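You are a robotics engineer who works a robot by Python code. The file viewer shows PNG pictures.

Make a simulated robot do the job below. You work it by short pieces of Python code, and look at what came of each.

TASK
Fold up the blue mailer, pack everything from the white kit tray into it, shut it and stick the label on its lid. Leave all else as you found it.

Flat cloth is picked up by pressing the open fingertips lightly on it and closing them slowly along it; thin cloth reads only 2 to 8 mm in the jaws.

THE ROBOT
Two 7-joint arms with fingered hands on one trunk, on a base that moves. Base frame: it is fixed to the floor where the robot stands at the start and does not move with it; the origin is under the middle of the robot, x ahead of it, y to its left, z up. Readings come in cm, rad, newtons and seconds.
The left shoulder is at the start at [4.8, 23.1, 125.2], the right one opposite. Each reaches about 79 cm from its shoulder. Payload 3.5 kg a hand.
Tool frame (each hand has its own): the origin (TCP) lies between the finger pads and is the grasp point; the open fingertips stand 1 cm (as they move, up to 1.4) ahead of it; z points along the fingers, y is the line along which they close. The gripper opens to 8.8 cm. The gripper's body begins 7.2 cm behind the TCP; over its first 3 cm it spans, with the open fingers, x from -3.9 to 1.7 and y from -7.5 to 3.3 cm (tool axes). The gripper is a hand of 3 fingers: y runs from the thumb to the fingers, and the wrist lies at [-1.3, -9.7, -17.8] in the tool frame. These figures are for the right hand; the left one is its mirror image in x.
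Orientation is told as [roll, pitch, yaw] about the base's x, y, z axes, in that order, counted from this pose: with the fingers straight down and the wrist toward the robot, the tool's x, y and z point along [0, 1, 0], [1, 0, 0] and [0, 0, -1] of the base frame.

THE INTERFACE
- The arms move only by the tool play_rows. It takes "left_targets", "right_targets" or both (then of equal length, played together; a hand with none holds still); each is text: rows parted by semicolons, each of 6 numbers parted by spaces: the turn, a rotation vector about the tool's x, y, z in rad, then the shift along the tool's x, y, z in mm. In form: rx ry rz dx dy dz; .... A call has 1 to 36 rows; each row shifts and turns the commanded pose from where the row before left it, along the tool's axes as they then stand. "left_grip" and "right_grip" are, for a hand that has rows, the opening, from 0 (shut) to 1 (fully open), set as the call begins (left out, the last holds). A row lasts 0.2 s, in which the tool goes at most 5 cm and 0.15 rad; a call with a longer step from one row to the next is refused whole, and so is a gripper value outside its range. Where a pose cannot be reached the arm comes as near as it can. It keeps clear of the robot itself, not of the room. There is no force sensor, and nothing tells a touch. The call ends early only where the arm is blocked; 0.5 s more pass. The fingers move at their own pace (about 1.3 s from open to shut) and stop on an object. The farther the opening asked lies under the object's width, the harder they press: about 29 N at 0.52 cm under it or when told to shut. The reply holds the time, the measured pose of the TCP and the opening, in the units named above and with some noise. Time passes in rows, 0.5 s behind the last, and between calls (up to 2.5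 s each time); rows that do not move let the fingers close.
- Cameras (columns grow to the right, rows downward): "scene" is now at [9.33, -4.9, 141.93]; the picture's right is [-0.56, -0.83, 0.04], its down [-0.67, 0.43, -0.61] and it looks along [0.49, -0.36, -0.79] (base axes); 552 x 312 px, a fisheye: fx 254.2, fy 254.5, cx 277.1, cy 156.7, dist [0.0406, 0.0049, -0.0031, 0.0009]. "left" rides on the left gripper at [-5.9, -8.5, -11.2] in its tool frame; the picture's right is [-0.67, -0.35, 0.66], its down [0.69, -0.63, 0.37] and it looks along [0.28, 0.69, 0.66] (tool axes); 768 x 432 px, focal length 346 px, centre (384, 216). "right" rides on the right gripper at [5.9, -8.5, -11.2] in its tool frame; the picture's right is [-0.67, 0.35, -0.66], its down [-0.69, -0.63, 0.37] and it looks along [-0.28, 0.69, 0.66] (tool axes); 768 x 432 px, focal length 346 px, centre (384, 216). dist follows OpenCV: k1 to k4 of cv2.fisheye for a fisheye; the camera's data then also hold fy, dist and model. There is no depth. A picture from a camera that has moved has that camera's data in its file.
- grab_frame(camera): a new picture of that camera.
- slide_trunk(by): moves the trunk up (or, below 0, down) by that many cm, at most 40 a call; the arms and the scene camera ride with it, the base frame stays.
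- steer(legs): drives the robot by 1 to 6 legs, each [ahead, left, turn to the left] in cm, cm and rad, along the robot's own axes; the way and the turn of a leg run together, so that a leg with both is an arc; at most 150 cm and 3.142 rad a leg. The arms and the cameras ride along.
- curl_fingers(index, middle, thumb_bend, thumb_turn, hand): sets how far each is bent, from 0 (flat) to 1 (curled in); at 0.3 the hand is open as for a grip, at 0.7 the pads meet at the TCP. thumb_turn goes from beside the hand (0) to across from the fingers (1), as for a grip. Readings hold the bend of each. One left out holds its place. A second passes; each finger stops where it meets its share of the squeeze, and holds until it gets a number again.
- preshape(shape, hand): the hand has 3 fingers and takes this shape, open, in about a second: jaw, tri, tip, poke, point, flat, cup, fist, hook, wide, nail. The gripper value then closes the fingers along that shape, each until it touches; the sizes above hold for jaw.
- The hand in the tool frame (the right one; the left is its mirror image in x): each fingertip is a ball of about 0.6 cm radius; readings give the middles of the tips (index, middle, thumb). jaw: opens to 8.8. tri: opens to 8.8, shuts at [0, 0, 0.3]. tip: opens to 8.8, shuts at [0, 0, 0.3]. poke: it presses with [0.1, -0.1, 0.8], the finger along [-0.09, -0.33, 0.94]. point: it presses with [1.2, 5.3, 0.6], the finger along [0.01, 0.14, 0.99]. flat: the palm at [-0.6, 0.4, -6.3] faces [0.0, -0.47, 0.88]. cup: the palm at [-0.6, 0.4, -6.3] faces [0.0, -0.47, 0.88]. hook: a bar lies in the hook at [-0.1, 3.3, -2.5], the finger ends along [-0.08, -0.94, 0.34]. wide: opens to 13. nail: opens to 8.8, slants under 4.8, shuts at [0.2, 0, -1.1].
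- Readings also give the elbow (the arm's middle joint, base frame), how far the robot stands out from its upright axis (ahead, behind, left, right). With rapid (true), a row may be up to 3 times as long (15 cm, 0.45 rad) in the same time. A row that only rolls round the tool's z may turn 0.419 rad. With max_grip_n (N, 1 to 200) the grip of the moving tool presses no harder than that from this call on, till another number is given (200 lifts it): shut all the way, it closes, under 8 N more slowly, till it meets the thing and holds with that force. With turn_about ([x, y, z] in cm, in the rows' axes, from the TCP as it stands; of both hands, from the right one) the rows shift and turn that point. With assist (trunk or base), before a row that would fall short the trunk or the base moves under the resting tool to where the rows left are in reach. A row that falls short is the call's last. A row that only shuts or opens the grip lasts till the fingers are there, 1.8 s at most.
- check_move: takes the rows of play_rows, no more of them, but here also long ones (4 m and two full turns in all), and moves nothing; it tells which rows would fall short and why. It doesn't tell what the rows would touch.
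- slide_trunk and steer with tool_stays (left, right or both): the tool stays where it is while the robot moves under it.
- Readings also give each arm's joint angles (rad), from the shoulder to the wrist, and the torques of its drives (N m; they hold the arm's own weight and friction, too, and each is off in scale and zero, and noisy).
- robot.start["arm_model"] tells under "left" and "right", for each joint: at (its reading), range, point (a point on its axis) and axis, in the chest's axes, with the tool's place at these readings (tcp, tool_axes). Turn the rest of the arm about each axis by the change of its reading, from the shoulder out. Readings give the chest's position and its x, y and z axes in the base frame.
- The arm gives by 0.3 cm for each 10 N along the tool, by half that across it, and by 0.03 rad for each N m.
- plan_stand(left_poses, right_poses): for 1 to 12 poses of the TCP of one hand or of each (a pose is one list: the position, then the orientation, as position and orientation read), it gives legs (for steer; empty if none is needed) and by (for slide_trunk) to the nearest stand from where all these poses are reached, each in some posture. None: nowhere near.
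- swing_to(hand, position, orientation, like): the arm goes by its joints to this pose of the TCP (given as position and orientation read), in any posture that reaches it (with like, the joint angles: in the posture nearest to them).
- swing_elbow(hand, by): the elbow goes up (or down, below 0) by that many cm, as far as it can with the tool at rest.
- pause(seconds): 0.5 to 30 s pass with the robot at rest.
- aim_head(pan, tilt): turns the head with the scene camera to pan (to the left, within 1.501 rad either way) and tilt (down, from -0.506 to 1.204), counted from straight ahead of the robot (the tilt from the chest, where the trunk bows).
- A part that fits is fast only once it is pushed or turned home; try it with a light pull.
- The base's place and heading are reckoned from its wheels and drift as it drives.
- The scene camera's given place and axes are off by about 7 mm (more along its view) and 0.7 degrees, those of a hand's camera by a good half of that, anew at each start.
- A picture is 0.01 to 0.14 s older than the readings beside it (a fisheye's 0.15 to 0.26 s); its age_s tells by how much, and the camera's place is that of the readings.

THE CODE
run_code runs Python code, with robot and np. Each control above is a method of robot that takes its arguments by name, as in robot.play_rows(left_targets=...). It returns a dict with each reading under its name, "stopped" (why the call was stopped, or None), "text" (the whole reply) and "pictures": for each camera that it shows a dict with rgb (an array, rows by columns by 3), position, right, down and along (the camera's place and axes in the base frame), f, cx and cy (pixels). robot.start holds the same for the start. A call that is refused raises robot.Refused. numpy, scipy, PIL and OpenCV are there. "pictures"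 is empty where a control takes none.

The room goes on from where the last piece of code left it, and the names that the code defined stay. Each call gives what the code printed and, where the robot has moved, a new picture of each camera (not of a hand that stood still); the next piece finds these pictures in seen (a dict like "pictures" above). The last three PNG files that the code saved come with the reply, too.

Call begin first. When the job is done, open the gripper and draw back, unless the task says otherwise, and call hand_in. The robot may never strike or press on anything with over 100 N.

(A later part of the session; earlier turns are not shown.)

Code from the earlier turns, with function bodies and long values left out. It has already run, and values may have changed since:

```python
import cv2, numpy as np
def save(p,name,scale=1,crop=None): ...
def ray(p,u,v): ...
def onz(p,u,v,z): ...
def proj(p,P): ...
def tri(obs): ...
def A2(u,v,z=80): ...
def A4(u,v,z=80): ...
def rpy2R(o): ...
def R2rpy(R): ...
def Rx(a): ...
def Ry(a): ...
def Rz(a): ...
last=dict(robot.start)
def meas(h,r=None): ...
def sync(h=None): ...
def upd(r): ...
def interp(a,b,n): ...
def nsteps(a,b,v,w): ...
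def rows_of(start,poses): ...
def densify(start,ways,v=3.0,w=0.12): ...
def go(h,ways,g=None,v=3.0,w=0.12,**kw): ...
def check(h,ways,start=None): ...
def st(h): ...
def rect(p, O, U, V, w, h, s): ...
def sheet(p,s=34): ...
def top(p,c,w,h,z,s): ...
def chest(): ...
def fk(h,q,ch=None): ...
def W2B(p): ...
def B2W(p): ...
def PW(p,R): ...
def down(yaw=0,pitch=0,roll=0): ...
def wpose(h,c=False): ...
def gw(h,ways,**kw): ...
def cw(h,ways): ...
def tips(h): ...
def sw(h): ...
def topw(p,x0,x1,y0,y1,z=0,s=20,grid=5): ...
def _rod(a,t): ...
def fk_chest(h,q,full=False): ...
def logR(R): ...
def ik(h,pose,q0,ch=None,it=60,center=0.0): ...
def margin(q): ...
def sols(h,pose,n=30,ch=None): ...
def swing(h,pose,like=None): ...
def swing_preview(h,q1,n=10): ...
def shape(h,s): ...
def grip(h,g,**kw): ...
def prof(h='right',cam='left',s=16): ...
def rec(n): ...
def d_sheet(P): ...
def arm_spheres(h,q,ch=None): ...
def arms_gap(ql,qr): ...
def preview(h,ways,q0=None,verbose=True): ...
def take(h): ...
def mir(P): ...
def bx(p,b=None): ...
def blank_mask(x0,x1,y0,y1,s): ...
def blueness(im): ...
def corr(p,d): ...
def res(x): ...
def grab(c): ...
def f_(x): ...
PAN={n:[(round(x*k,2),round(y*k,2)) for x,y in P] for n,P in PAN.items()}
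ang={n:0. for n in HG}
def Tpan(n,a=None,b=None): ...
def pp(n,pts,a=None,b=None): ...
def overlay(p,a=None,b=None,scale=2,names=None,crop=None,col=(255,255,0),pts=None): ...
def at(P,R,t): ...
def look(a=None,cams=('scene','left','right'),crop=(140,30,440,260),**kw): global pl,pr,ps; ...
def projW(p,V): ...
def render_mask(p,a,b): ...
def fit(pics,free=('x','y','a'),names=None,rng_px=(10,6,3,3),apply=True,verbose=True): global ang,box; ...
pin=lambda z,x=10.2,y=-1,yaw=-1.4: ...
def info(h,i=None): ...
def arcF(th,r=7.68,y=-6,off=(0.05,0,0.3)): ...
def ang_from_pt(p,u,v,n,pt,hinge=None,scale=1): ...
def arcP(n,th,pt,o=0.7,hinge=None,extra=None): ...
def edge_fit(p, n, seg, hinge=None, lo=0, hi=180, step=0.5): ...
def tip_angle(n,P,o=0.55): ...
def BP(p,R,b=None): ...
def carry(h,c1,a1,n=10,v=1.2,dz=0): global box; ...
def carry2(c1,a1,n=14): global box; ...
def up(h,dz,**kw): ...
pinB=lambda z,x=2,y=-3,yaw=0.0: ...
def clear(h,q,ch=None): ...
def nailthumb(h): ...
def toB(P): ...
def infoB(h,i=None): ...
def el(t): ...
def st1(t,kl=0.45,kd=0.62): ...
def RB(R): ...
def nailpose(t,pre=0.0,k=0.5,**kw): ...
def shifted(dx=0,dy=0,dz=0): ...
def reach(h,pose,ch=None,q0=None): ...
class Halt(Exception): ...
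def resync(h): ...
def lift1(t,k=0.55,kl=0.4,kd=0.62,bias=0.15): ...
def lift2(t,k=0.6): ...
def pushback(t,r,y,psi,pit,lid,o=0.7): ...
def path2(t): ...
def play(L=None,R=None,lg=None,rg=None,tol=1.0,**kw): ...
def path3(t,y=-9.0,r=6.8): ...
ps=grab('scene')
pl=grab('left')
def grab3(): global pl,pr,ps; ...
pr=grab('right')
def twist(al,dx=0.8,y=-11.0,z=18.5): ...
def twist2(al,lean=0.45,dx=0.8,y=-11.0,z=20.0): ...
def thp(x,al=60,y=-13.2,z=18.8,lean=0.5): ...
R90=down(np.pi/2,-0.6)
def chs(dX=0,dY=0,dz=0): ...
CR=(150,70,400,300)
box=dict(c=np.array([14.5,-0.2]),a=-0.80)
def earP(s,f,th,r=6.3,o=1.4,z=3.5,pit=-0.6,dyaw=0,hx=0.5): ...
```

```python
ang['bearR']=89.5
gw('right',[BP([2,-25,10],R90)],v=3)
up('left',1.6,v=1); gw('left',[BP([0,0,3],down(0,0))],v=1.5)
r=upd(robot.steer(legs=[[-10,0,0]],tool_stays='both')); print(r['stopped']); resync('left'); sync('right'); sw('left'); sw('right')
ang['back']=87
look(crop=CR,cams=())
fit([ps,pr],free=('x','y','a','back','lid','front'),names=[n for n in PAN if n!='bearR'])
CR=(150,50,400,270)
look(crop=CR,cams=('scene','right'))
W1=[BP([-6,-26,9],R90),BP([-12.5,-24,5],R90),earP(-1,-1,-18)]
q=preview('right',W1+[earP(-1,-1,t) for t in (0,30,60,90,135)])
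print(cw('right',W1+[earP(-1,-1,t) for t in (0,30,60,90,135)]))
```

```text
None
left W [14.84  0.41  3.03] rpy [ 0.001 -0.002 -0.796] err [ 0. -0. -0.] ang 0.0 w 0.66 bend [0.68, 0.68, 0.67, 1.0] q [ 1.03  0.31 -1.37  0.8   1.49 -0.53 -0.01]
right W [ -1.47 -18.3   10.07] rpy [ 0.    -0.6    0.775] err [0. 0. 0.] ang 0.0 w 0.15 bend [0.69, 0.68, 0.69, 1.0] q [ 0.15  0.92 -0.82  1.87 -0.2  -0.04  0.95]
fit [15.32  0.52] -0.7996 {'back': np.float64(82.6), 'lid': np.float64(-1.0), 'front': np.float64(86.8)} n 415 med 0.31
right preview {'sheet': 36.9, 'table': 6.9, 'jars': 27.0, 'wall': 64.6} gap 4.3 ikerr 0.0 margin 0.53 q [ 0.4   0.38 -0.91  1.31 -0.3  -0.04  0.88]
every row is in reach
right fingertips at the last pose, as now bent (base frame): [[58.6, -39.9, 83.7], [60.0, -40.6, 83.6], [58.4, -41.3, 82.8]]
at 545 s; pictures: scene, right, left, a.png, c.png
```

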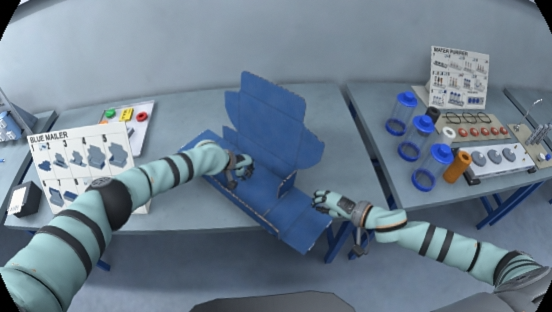

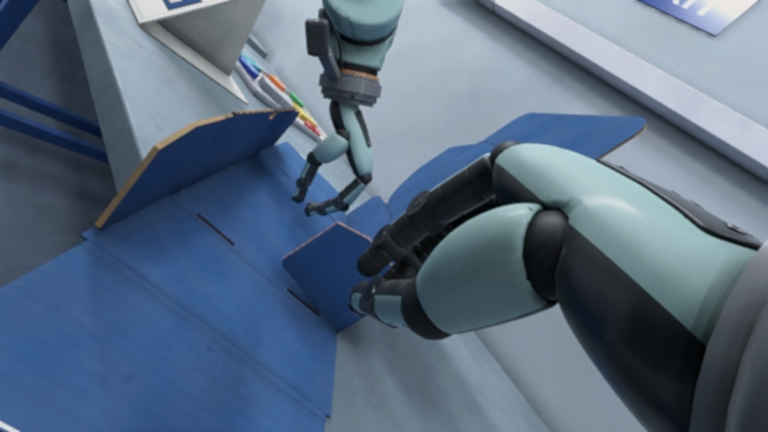

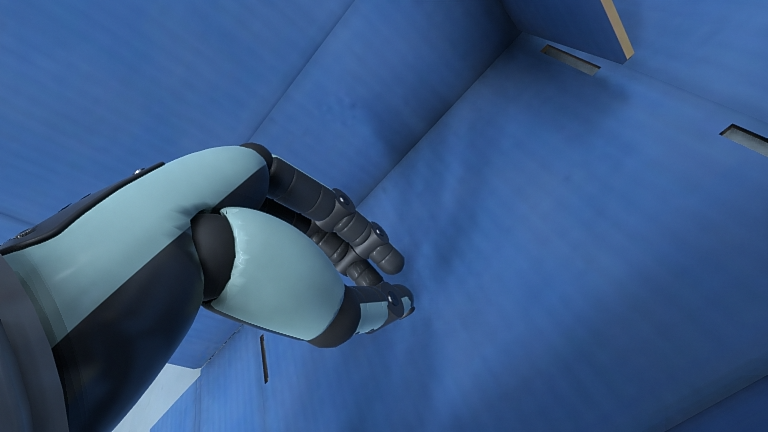

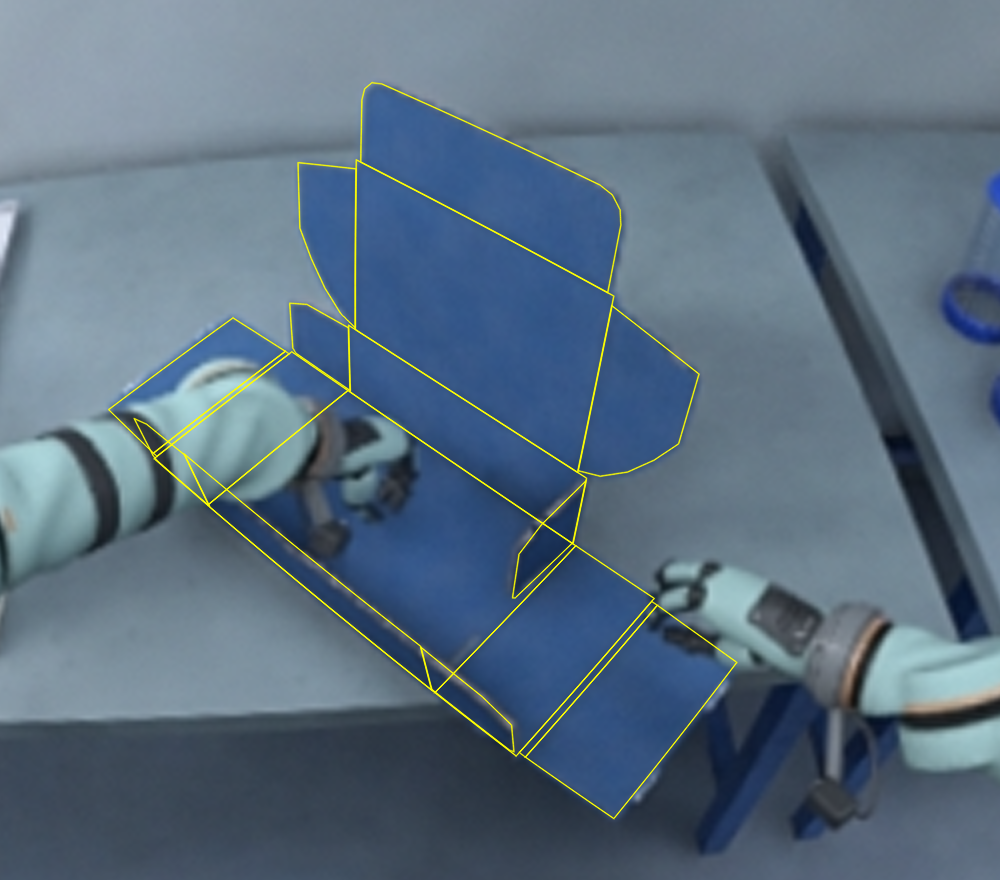

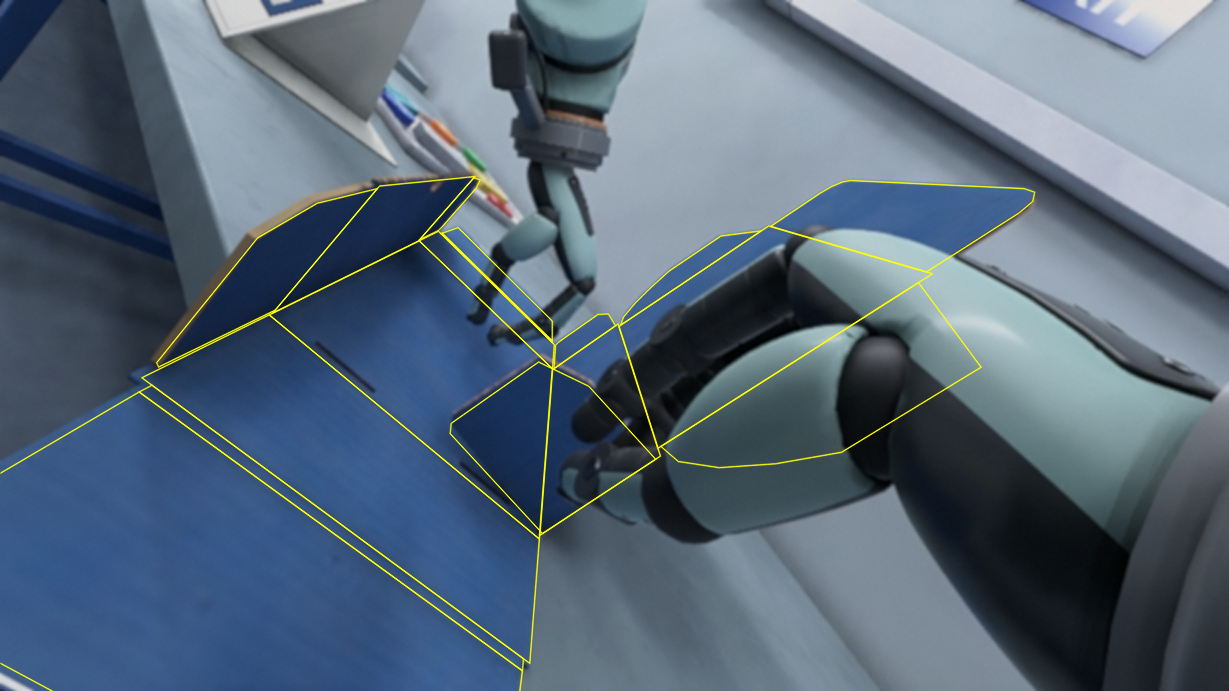

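```python
gw('left',[BP([-3.5,3.5,2.4],down(0,0)),BP([-4.6,3.5,2.2],down(0,0))],v=1.2)
gw('left',[BP([-4.6,3.5,1.4],down(0,0)),BP([-4.6,3.5,0.65],down(0,0))],v=0.6); infoB('left')
gw('right',W1,v=2.5); infoB('right')
look(crop=CR,cams=())
fit([ps,pr],free=('x','y','a','back','lid','front'),names=[n for n in PAN if n!='bearR'])
look(crop=CR)
```

```text
left errB [0.04 0.11 0.59] tipB [[-3.75, 3.05, 1.0], [-3.77, 4.5, 0.91], [-5.59, 3.53, 1.06]] tq [7.51, 0.63, 0.44, 0.28, -0.14, -0.43, 0.0]
right errB [-0.08 -0.01  0.16] tipB [[-12.82, -17.63, 3.82], [-11.39, -17.4, 3.75], [-12.35, -18.79, 3.0]] tq [4.33, 1.4, 1.41, 5.85, -0.01, 0.35, 0.12]
fit [15.27  0.51] -0.8011 {'back': np.float64(84.2), 'lid': np.float64(-3.9), 'front': np.float64(88.8)} n 335 med 0.37
at 552 s; pictures: scene, right, left, a.png, b.png, c.png
```

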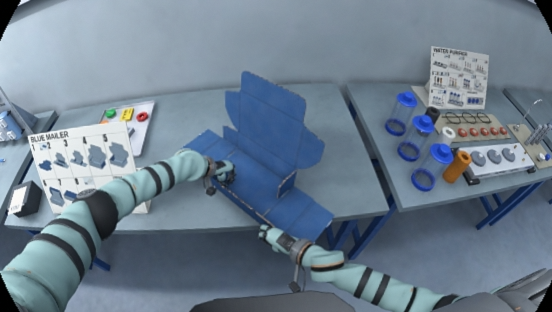

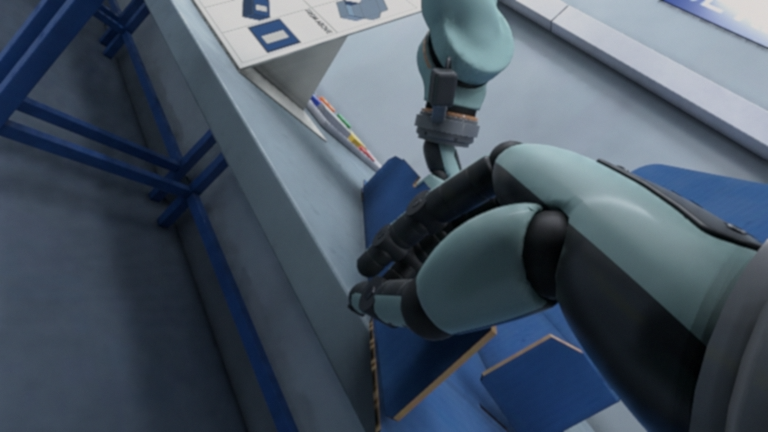

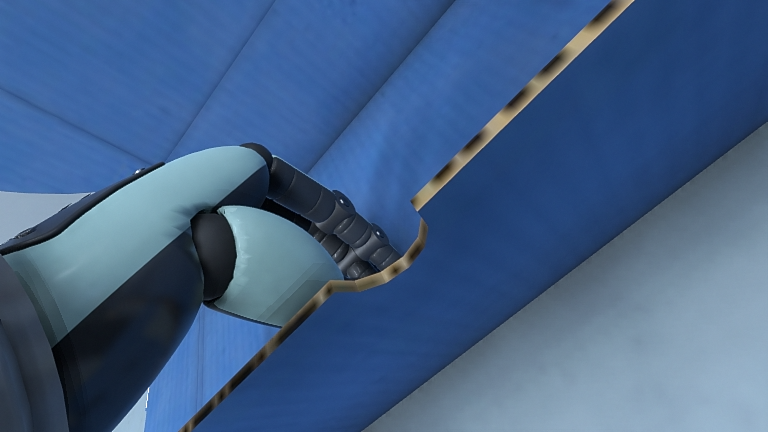

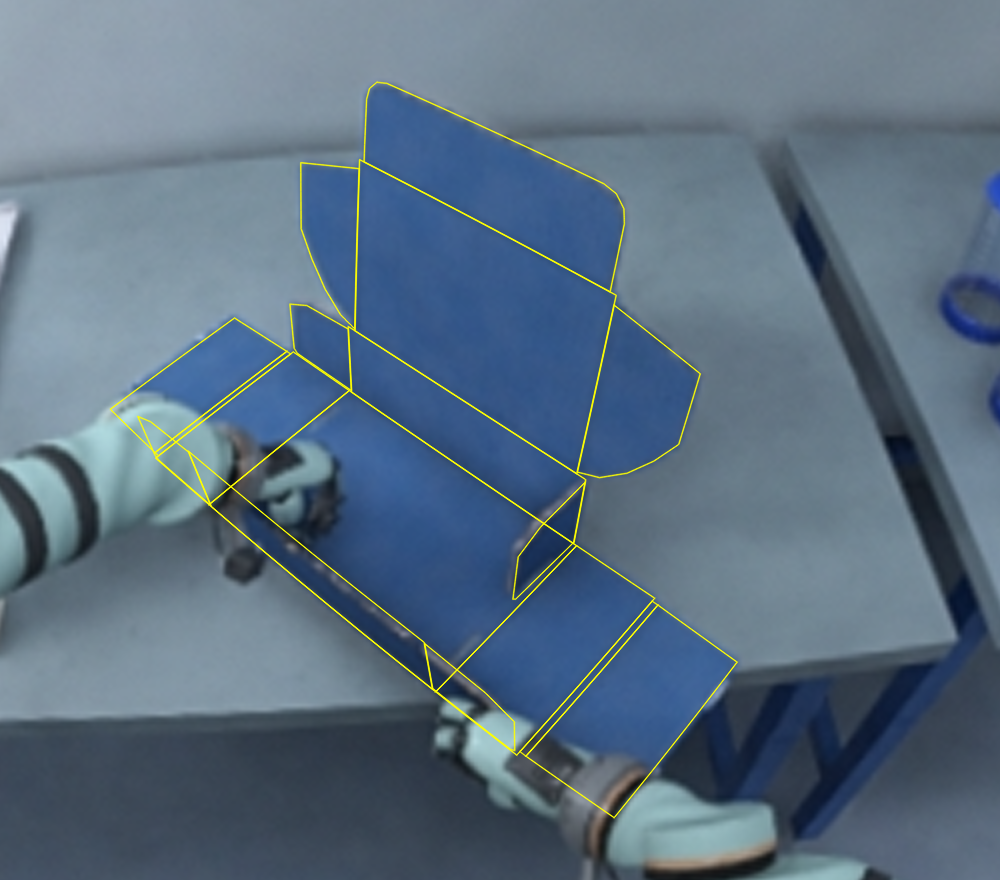

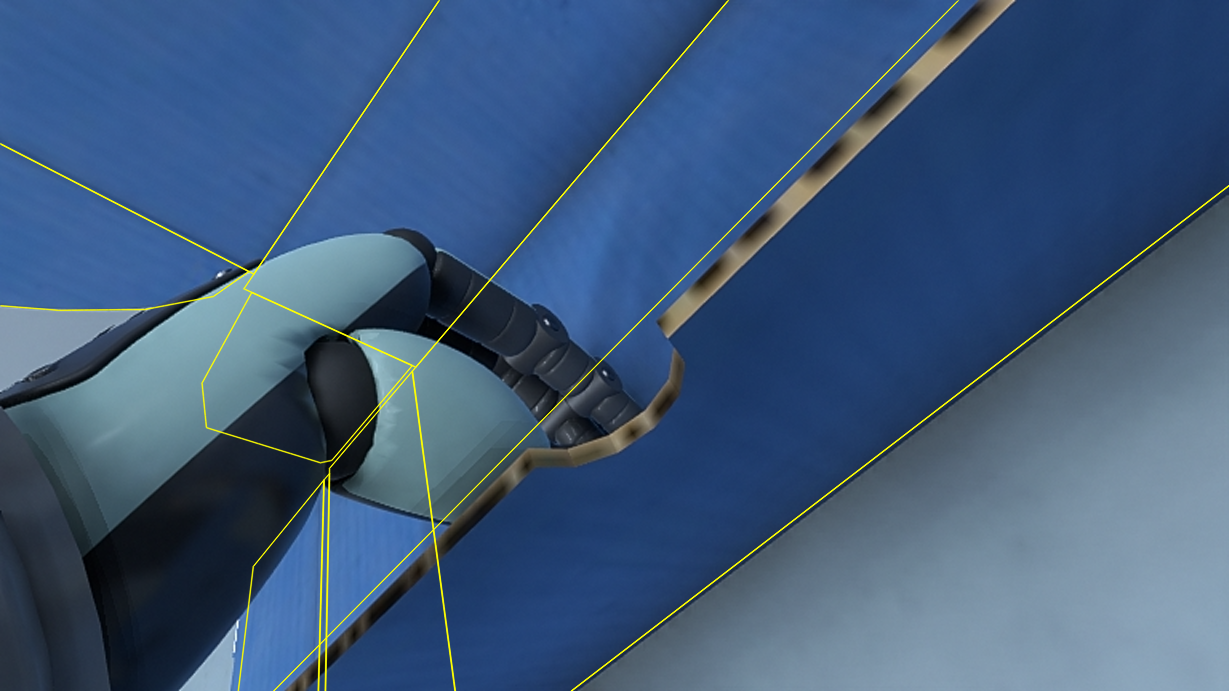

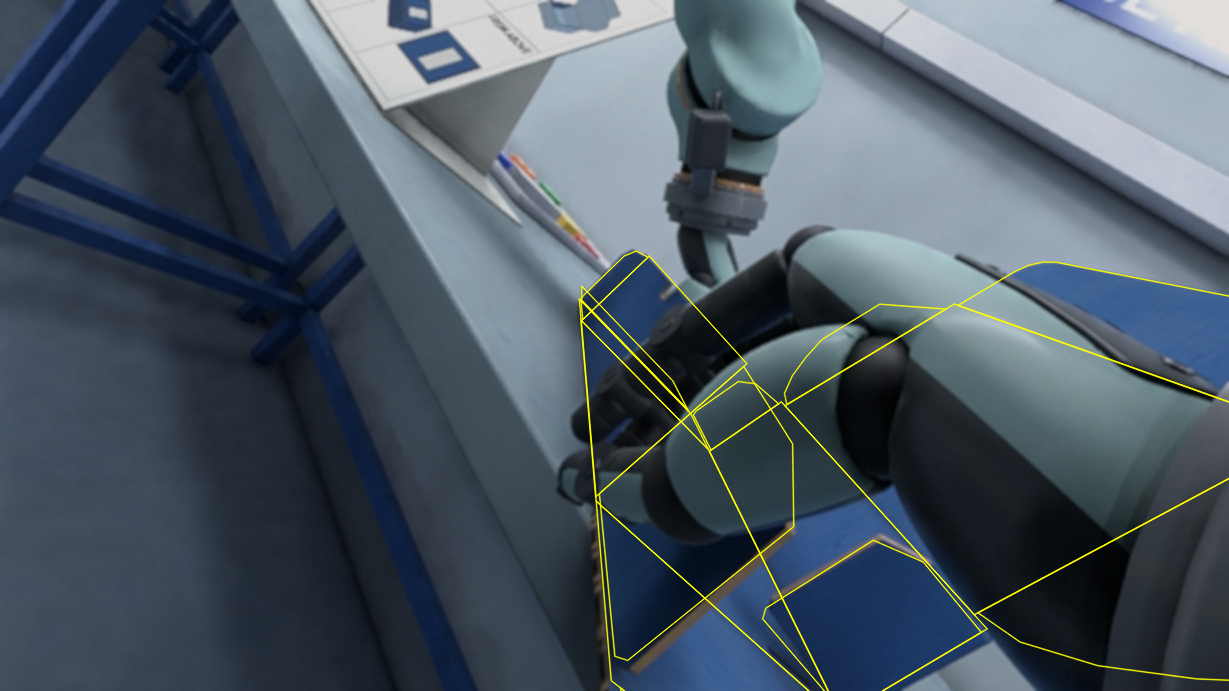

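```python
gw('right',[earP(-1,-1,t,hx=0.3,o=1.6) for t in range(-15,36,5)],v=1.2); infoB('right')
ang['fearR']=42
look(crop=CR)
```

```text
right errB [-0.25 -0.2  -0.09] tipB [[-7.21, -18.34, 3.57], [-5.99, -18.36, 3.58], [-6.75, -19.5, 2.75]] tq [5.93, 2.65, 3.35, 4.43, -0.08, 0.08, 0.05]
at 554 s; pictures: scene, right, a.png, b.png, c.png
```

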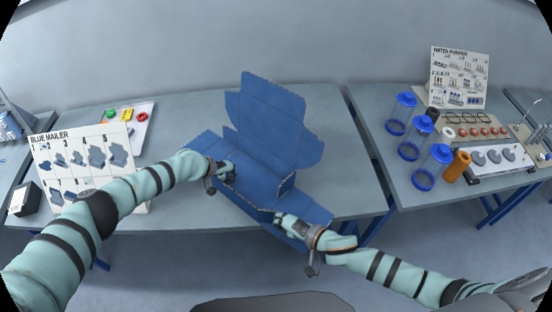

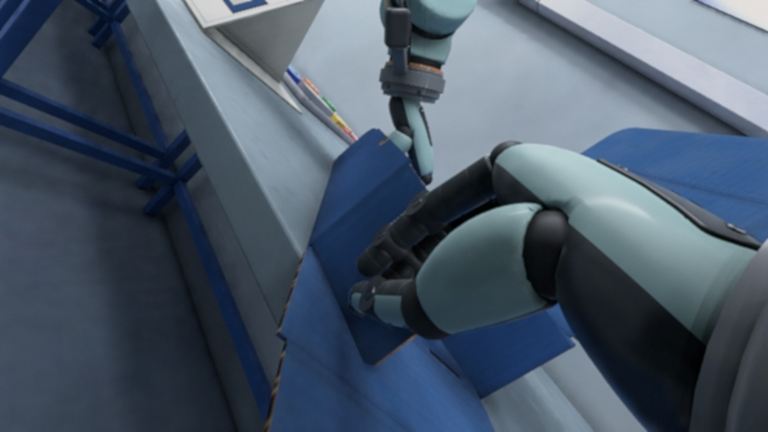

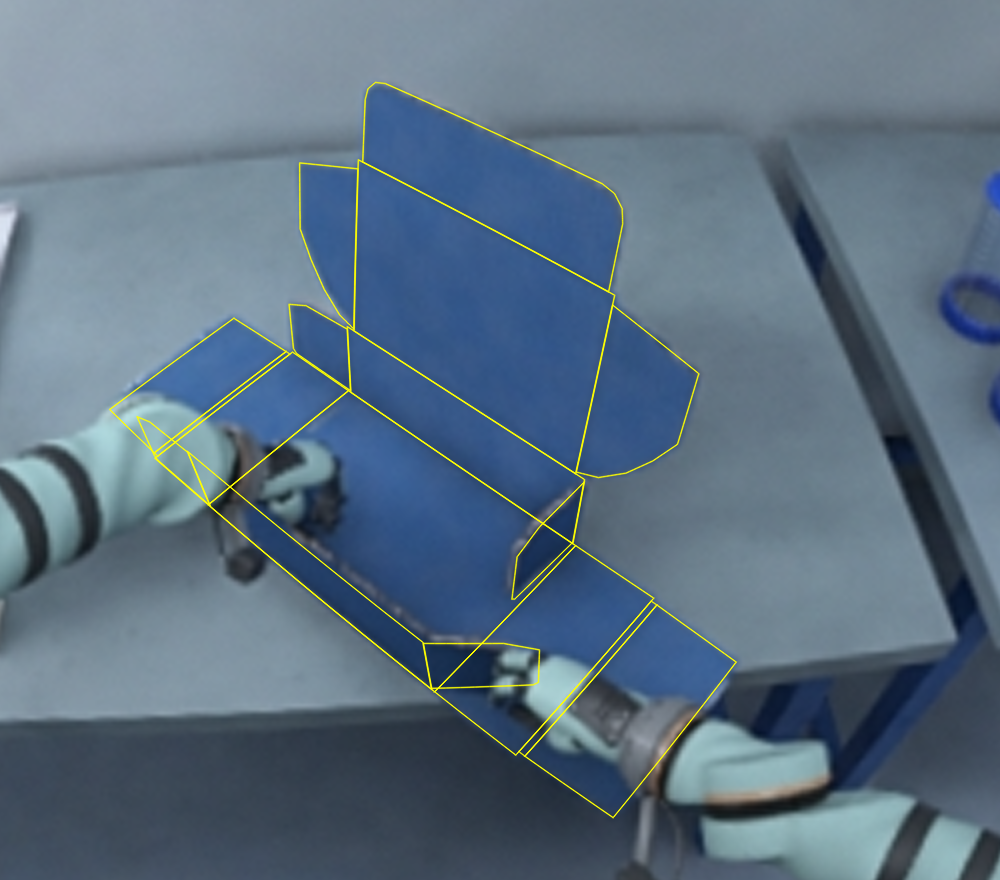

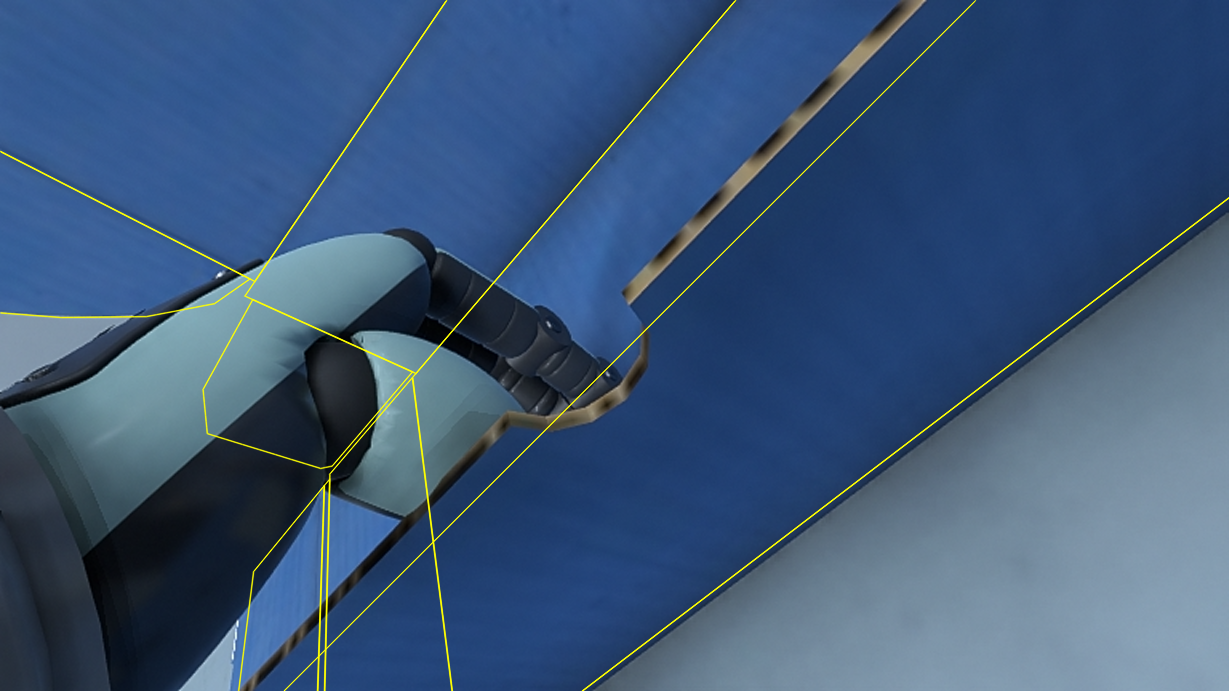

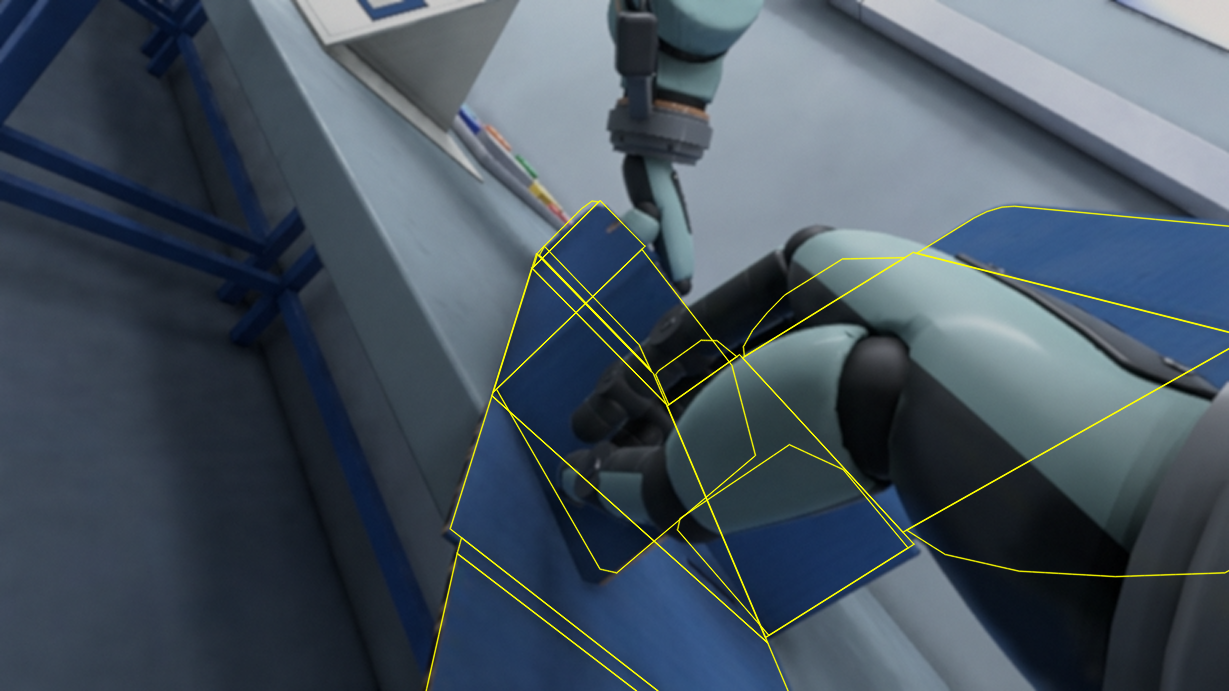

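```python
def errB(h): return ((wpose(h)[0]-wpose(h,1)[0])@Rz(box['a']))
for a0,a1 in ((40,60),(65,90),(95,130)):
    gw('right',[earP(-1,-1,t,hx=0.3,o=1.4) for t in range(a0,a1+1,5)],v=1.2); infoB('right')
    if np.linalg.norm(errB('right'))>0.55: print('high'); break
ang['fearR']=131
look(crop=CR,cams=())
save(overlay(pl,scale=1.6),'d.png')
gw('right',[earP(-1,-1,t,hx=0.3) for t in range(125,69,-5)]+[BP([-2,-19,7],R90)],v=1.5); infoB('right')
ang['fearR']=89
look(crop=CR,cams=('scene','right'))
```

```text
right errB [-0.17  0.01  0.01] tipB [[-4.67, -16.4, 3.67], [-3.28, -16.37, 3.61], [-4.22, -17.57, 2.85]] tq [7.32, 2.41, 2.9, 5.01, -0.03, 0.44, 0.1]
right errB [ 0.03 -0.03  0.11] tipB [[-2.93, -13.48, 3.77], [-1.44, -13.38, 3.78], [-2.47, -14.64, 2.95]] tq [7.68, 1.8, 3.07, 5.08, 0.0, 0.4, 0.08]
right errB [-0.19 -0.04  0.08] tipB [[-3.71, -8.95, 3.65], [-2.21, -9.04, 3.73], [-3.27, -10.28, 2.92]] tq [9.55, 1.41, 2.78, 4.87, 0.01, 0.59, 0.13]
right errB [-0.06  0.12 -0.12] tipB [[-2.44, -18.2, 7.1], [-1.03, -18.06, 7.03], [-2.09, -19.3, 6.22]] tq [6.38, 3.71, 3.28, 4.51, -0.11, 0.47, 0.06]
at 564 s; pictures: scene, right, d.png, a.png, c.png
```

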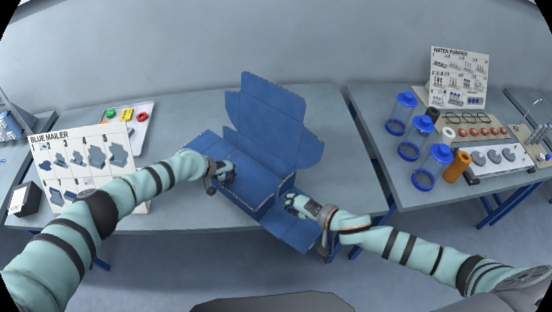

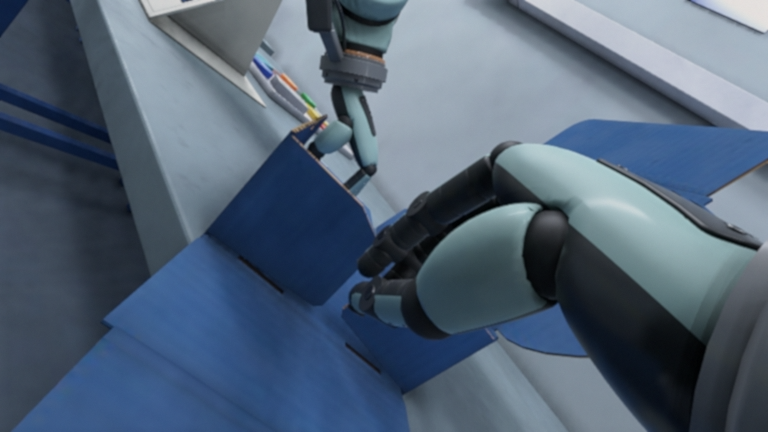

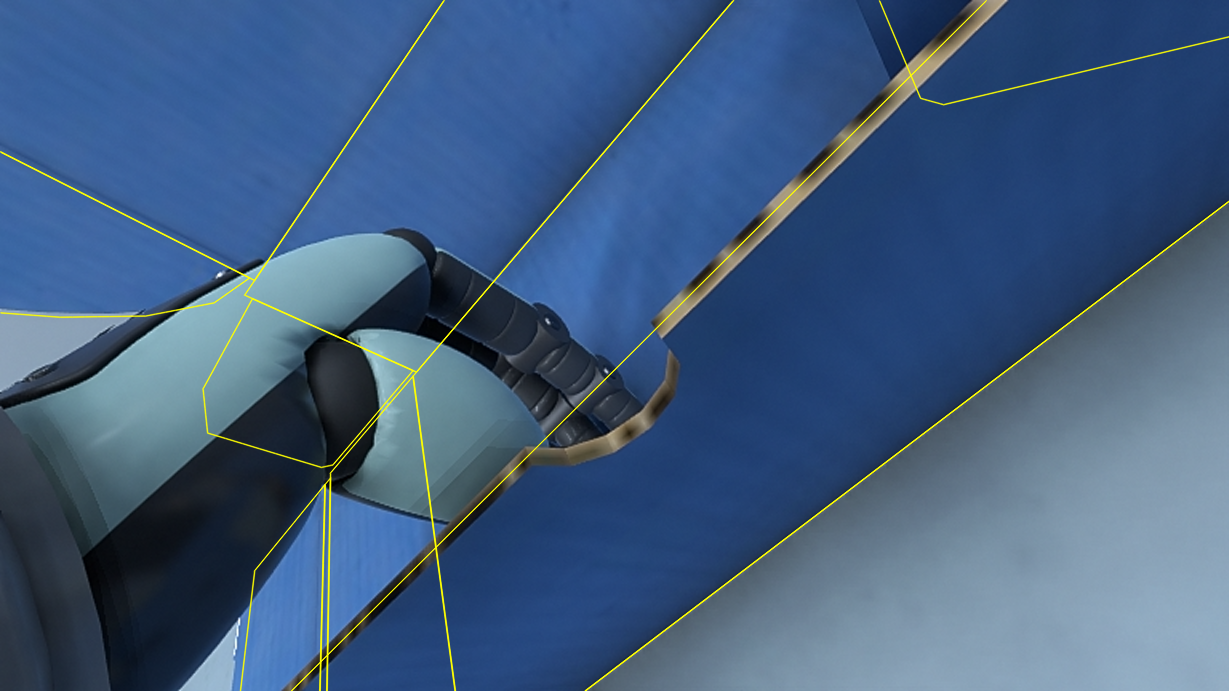

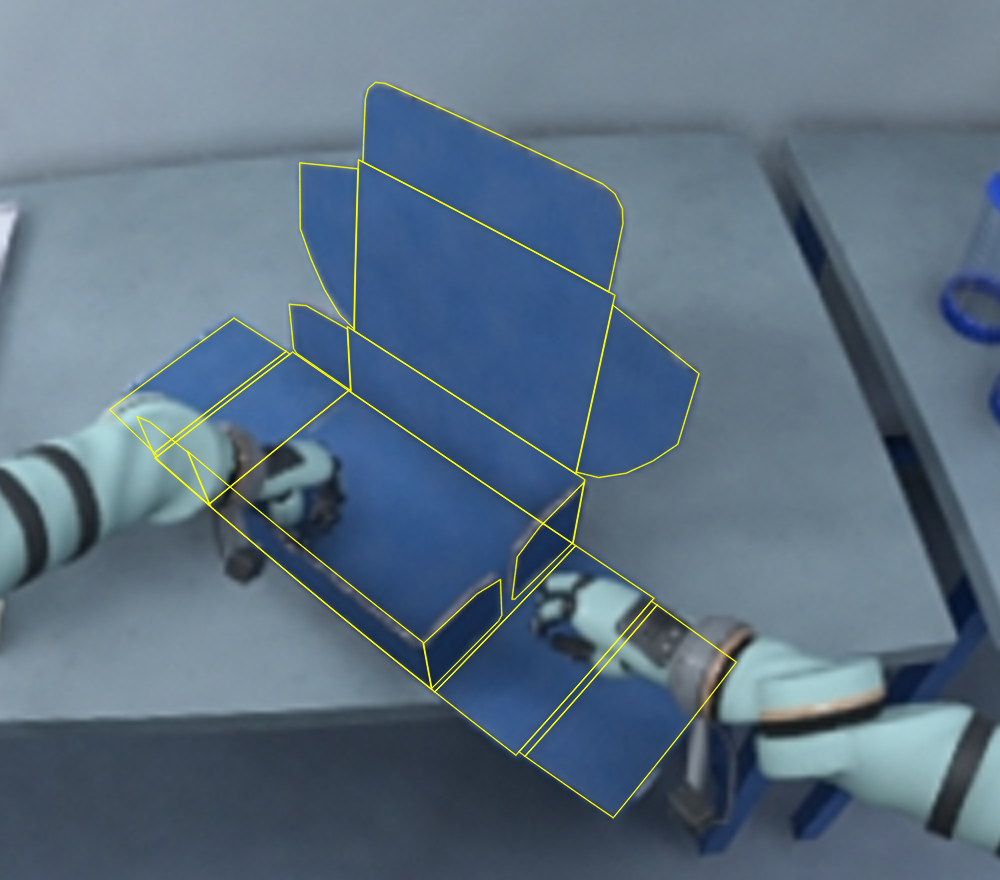

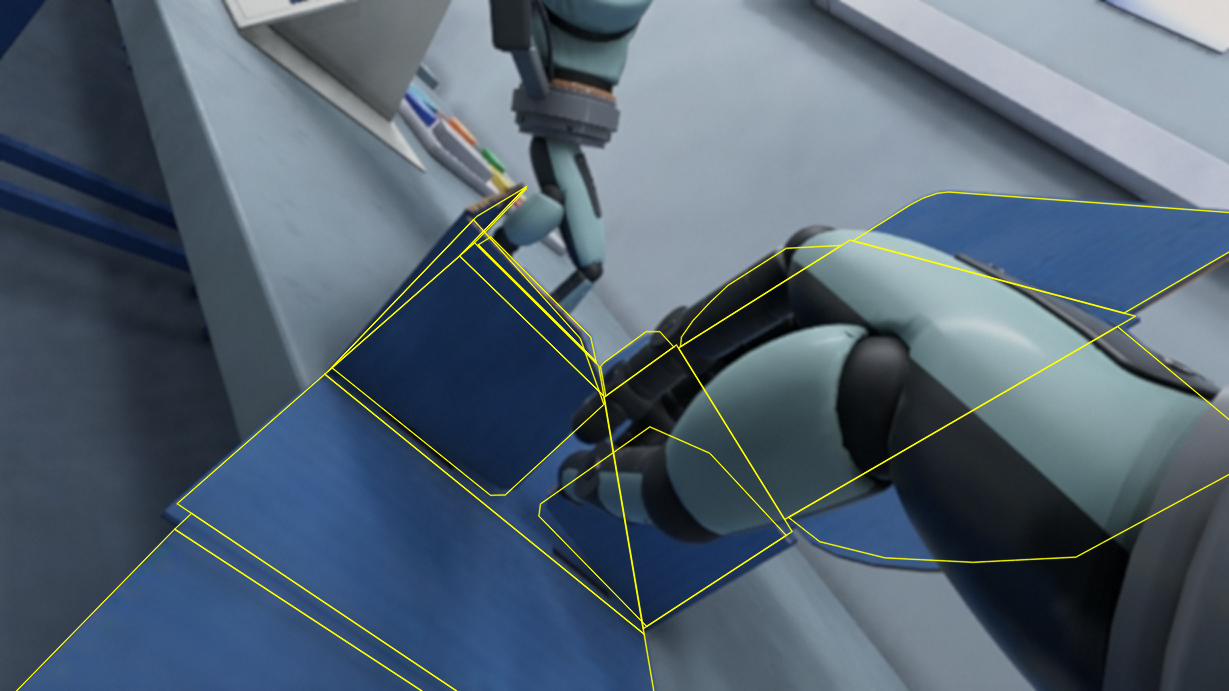

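```python
ang['back']=83;ang['lid']=-1.5;ang['front']=87.5
def sidepose(s,phi,psi,pit,x=-1.0,d=4.0,o=0.75,tip=None):
    k='L' if s>0 else 'R'; a=dict(ang); a['outer'+k]=phi; a['spine'+k]=psi/2; a['inner'+k]=psi/2
    P=pp('inner'+k,[x,s*(21.42+d),-o],a)
    return at(P,RB(down(-s*np.pi/2,pit)),tip)
Wa=[BP([-1,-30,11],down(np.pi/2,-0.8)),BP([-1,-36,6],down(np.pi/2,-1.2))]
preview('right',Wa); gw('right',Wa,g=0.5,v=3)
jT=np.array(last['right_fingertips'][2]); print(last['right_fingertips'])
p,R=sidepose(-1,0,0,-1.3,o=2.6,tip=jT)
Wb=[(p-R[:,2]*7,R),(p,R)]
Wc=[sidepose(-1,f,f/3,-1.3+1.6*(f*4/3)/140,tip=jT) for f in range(0,91,10)]+[sidepose(-1,90,50,0.3,tip=jT)]
preview('right',Wb+Wc); print(cw('right',Wb+Wc))
gw('right',Wb[:1],v=2); infoB('right')
look(crop=CR,cams=('scene','right'))
```

```text
right preview {'sheet': 49.7, 'table': 12.8, 'jars': 25.6, 'wall': 73.2} gap 21.5 ikerr 0.0 margin 0.63 q [-0.26  0.53 -0.41  1.31 -0.53  1.31  0.13]
[[0.46, 2.81, 0.34], [-1.09, 2.79, 0.32], [0.0, -2.81, 0.26]]
right preview {'sheet': 32.8, 'table': 6.2, 'jars': 23.0, 'wall': 57.1} gap 6.6 ikerr 0.02 margin 0.44 q [ 1.5   0.36 -1.93  1.15  1.83 -0.7   0.55]
every row is in reach
right fingertips at the last pose, as now bent (base frame): [[62.6, -38.1, 90.0], [63.9, -38.8, 90.0], [60.3, -42.9, 91.6]]
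right errB [-0.11  0.19 -0.04] tipB [[-1.56, -30.4, 4.85], [-0.01, -30.42, 4.83], [-1.11, -31.96, -0.55]] tq [3.34, 3.6, 0.99, 3.42, 0.11, 0.4, 0.12]
at 568 s; pictures: scene, right, a.png, c.png
```

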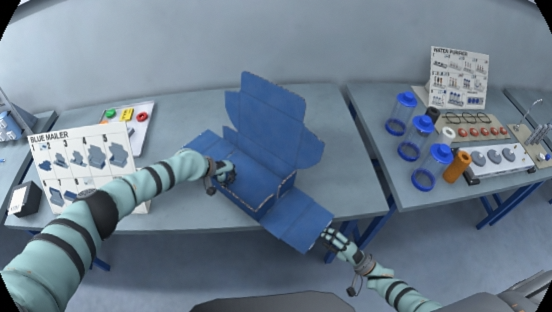

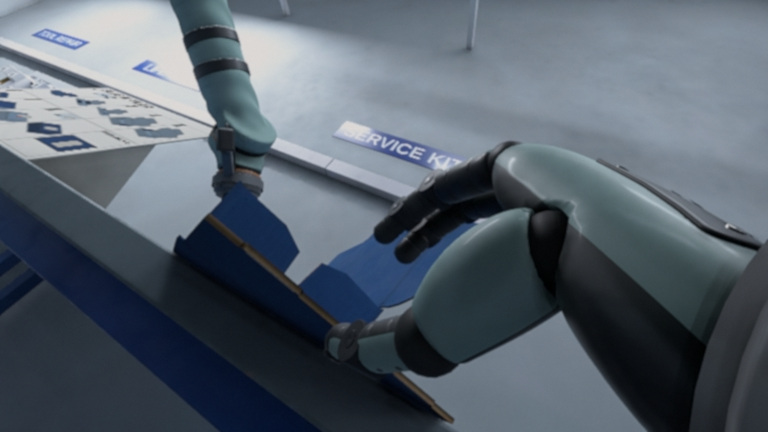

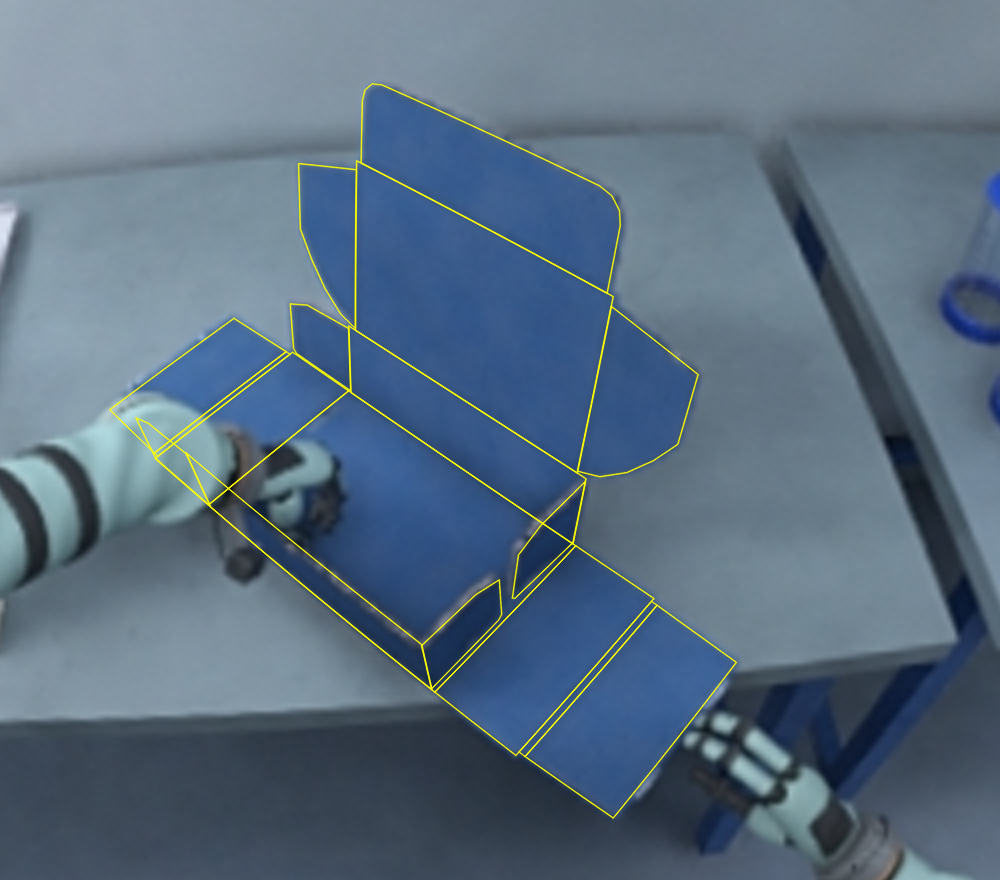

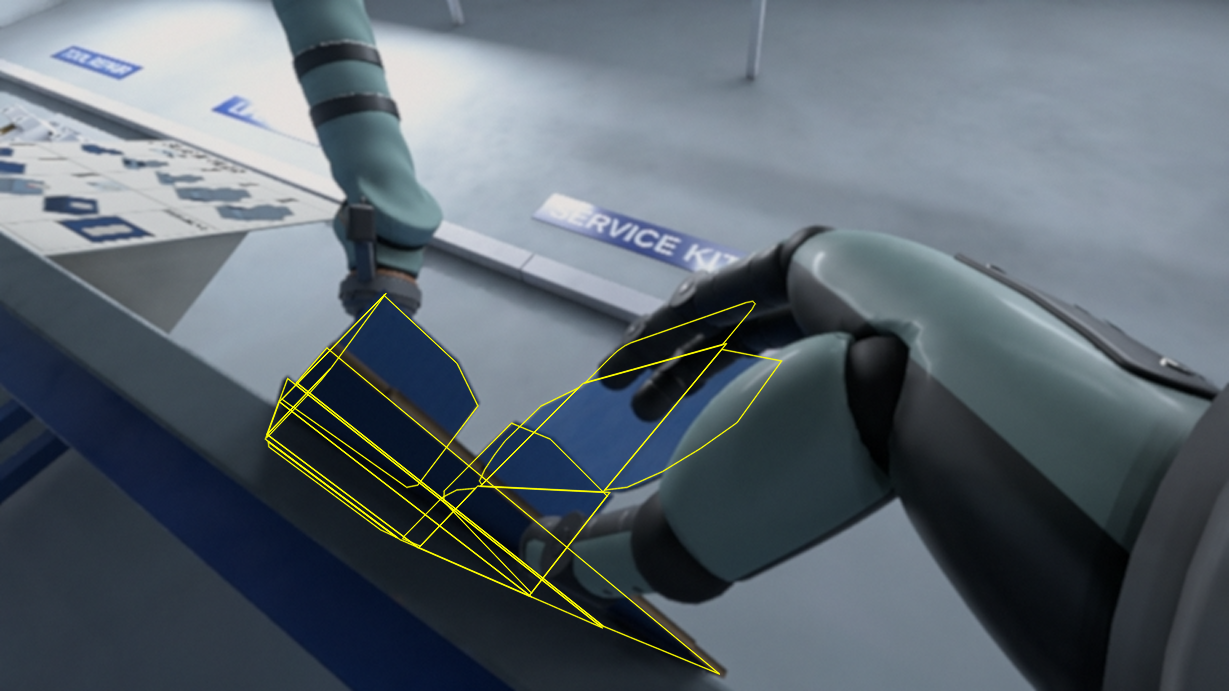

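```python
gw('right',[(Wb[0][0]+np.array([0,0,-0.7]),Wb[0][1]),Wb[1]],v=1.5); infoB('right')
gw('right',Wc[:7],v=1.5,w=0.08); infoB('right')
ang.update(outerR=60,spineR=10,innerR=10)
look(crop=CR,cams=('scene','right'))
```

```text
right errB [-0.26  0.07  0.13] tipB [[-1.72, -23.77, 3.15], [-0.17, -23.8, 3.13], [-1.27, -25.35, -2.25]] tq [5.42, 2.8, 0.91, 3.03, 0.12, 0.53, 0.07]
right errB [-0.22 -0.19  0.16] tipB [[-1.67, -13.56, 13.47], [-0.12, -13.59, 13.48], [-1.09, -18.83, 11.36]] tq [10.98, 4.77, 4.63, 3.92, -0.15, 0.51, 0.05]
at 573 s; pictures: scene, right, a.png, c.png
```

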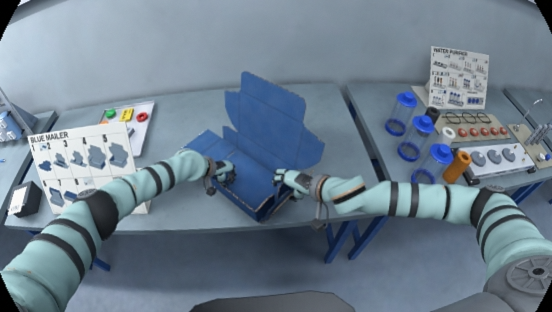

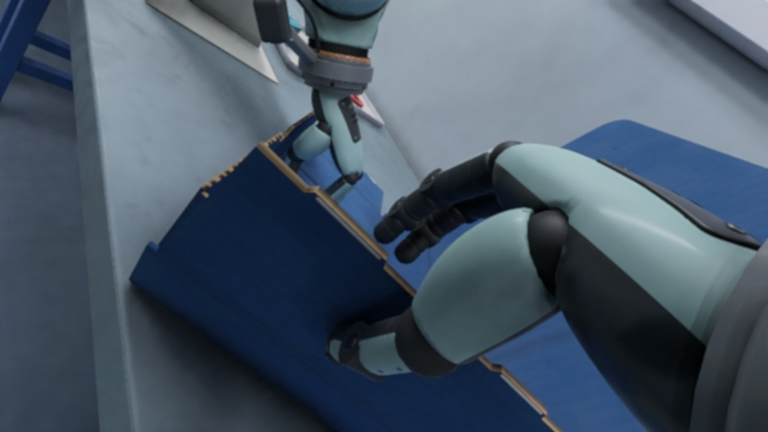

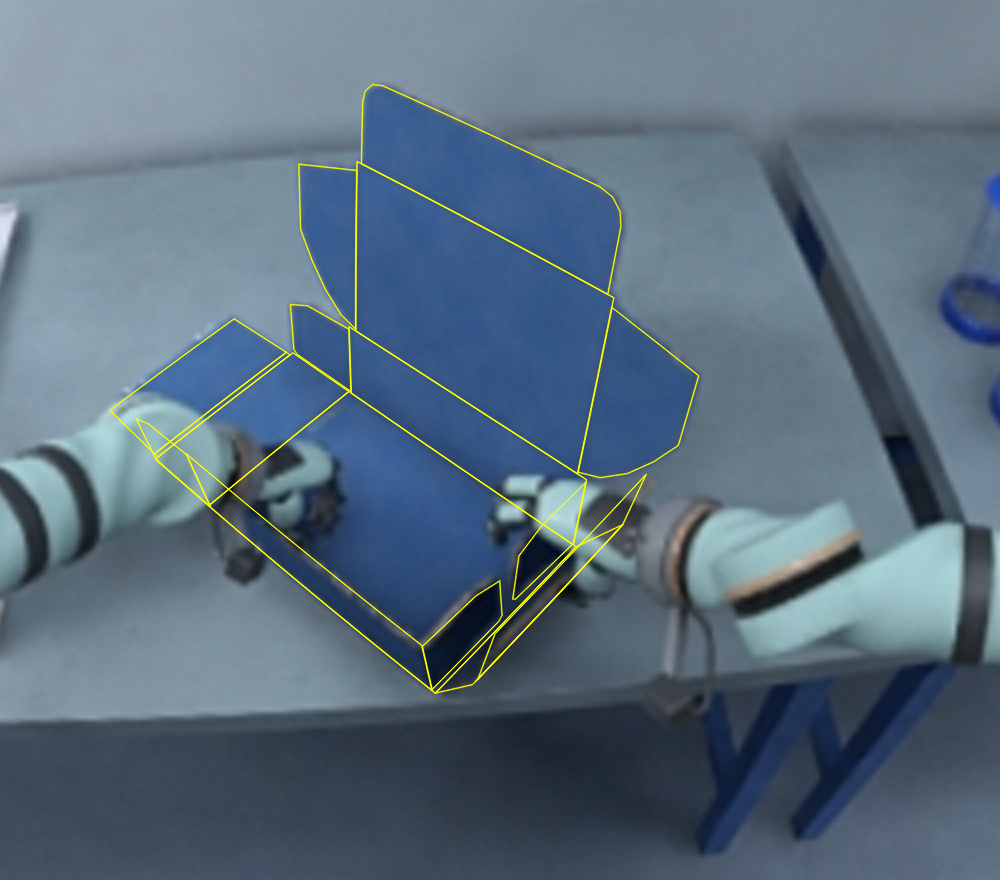

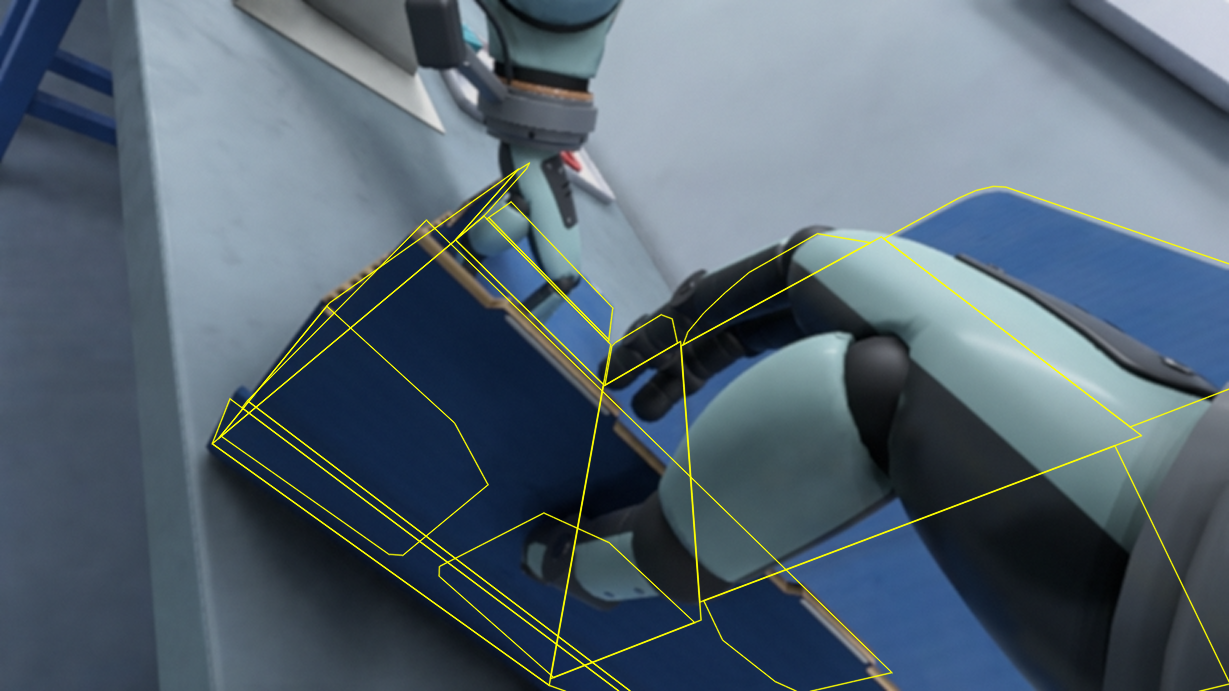

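```python
gw('right',Wc[7:]+[sidepose(-1,90,65,0.45,tip=jT)],v=1.2,w=0.08); infoB('right')
ang.update(outerR=89,spineR=32,innerR=32)
look(crop=CR)
```

```text
right errB [-0.28  0.13  0.12] tipB [[-1.74, -4.35, 8.43], [-0.19, -4.35, 8.46], [-1.3, -9.38, 10.97]] tq [16.78, 3.51, 3.9, -0.17, -0.16, 0.7, 0.08]
at 576 s; pictures: scene, right, a.png, b.png, c.png
```

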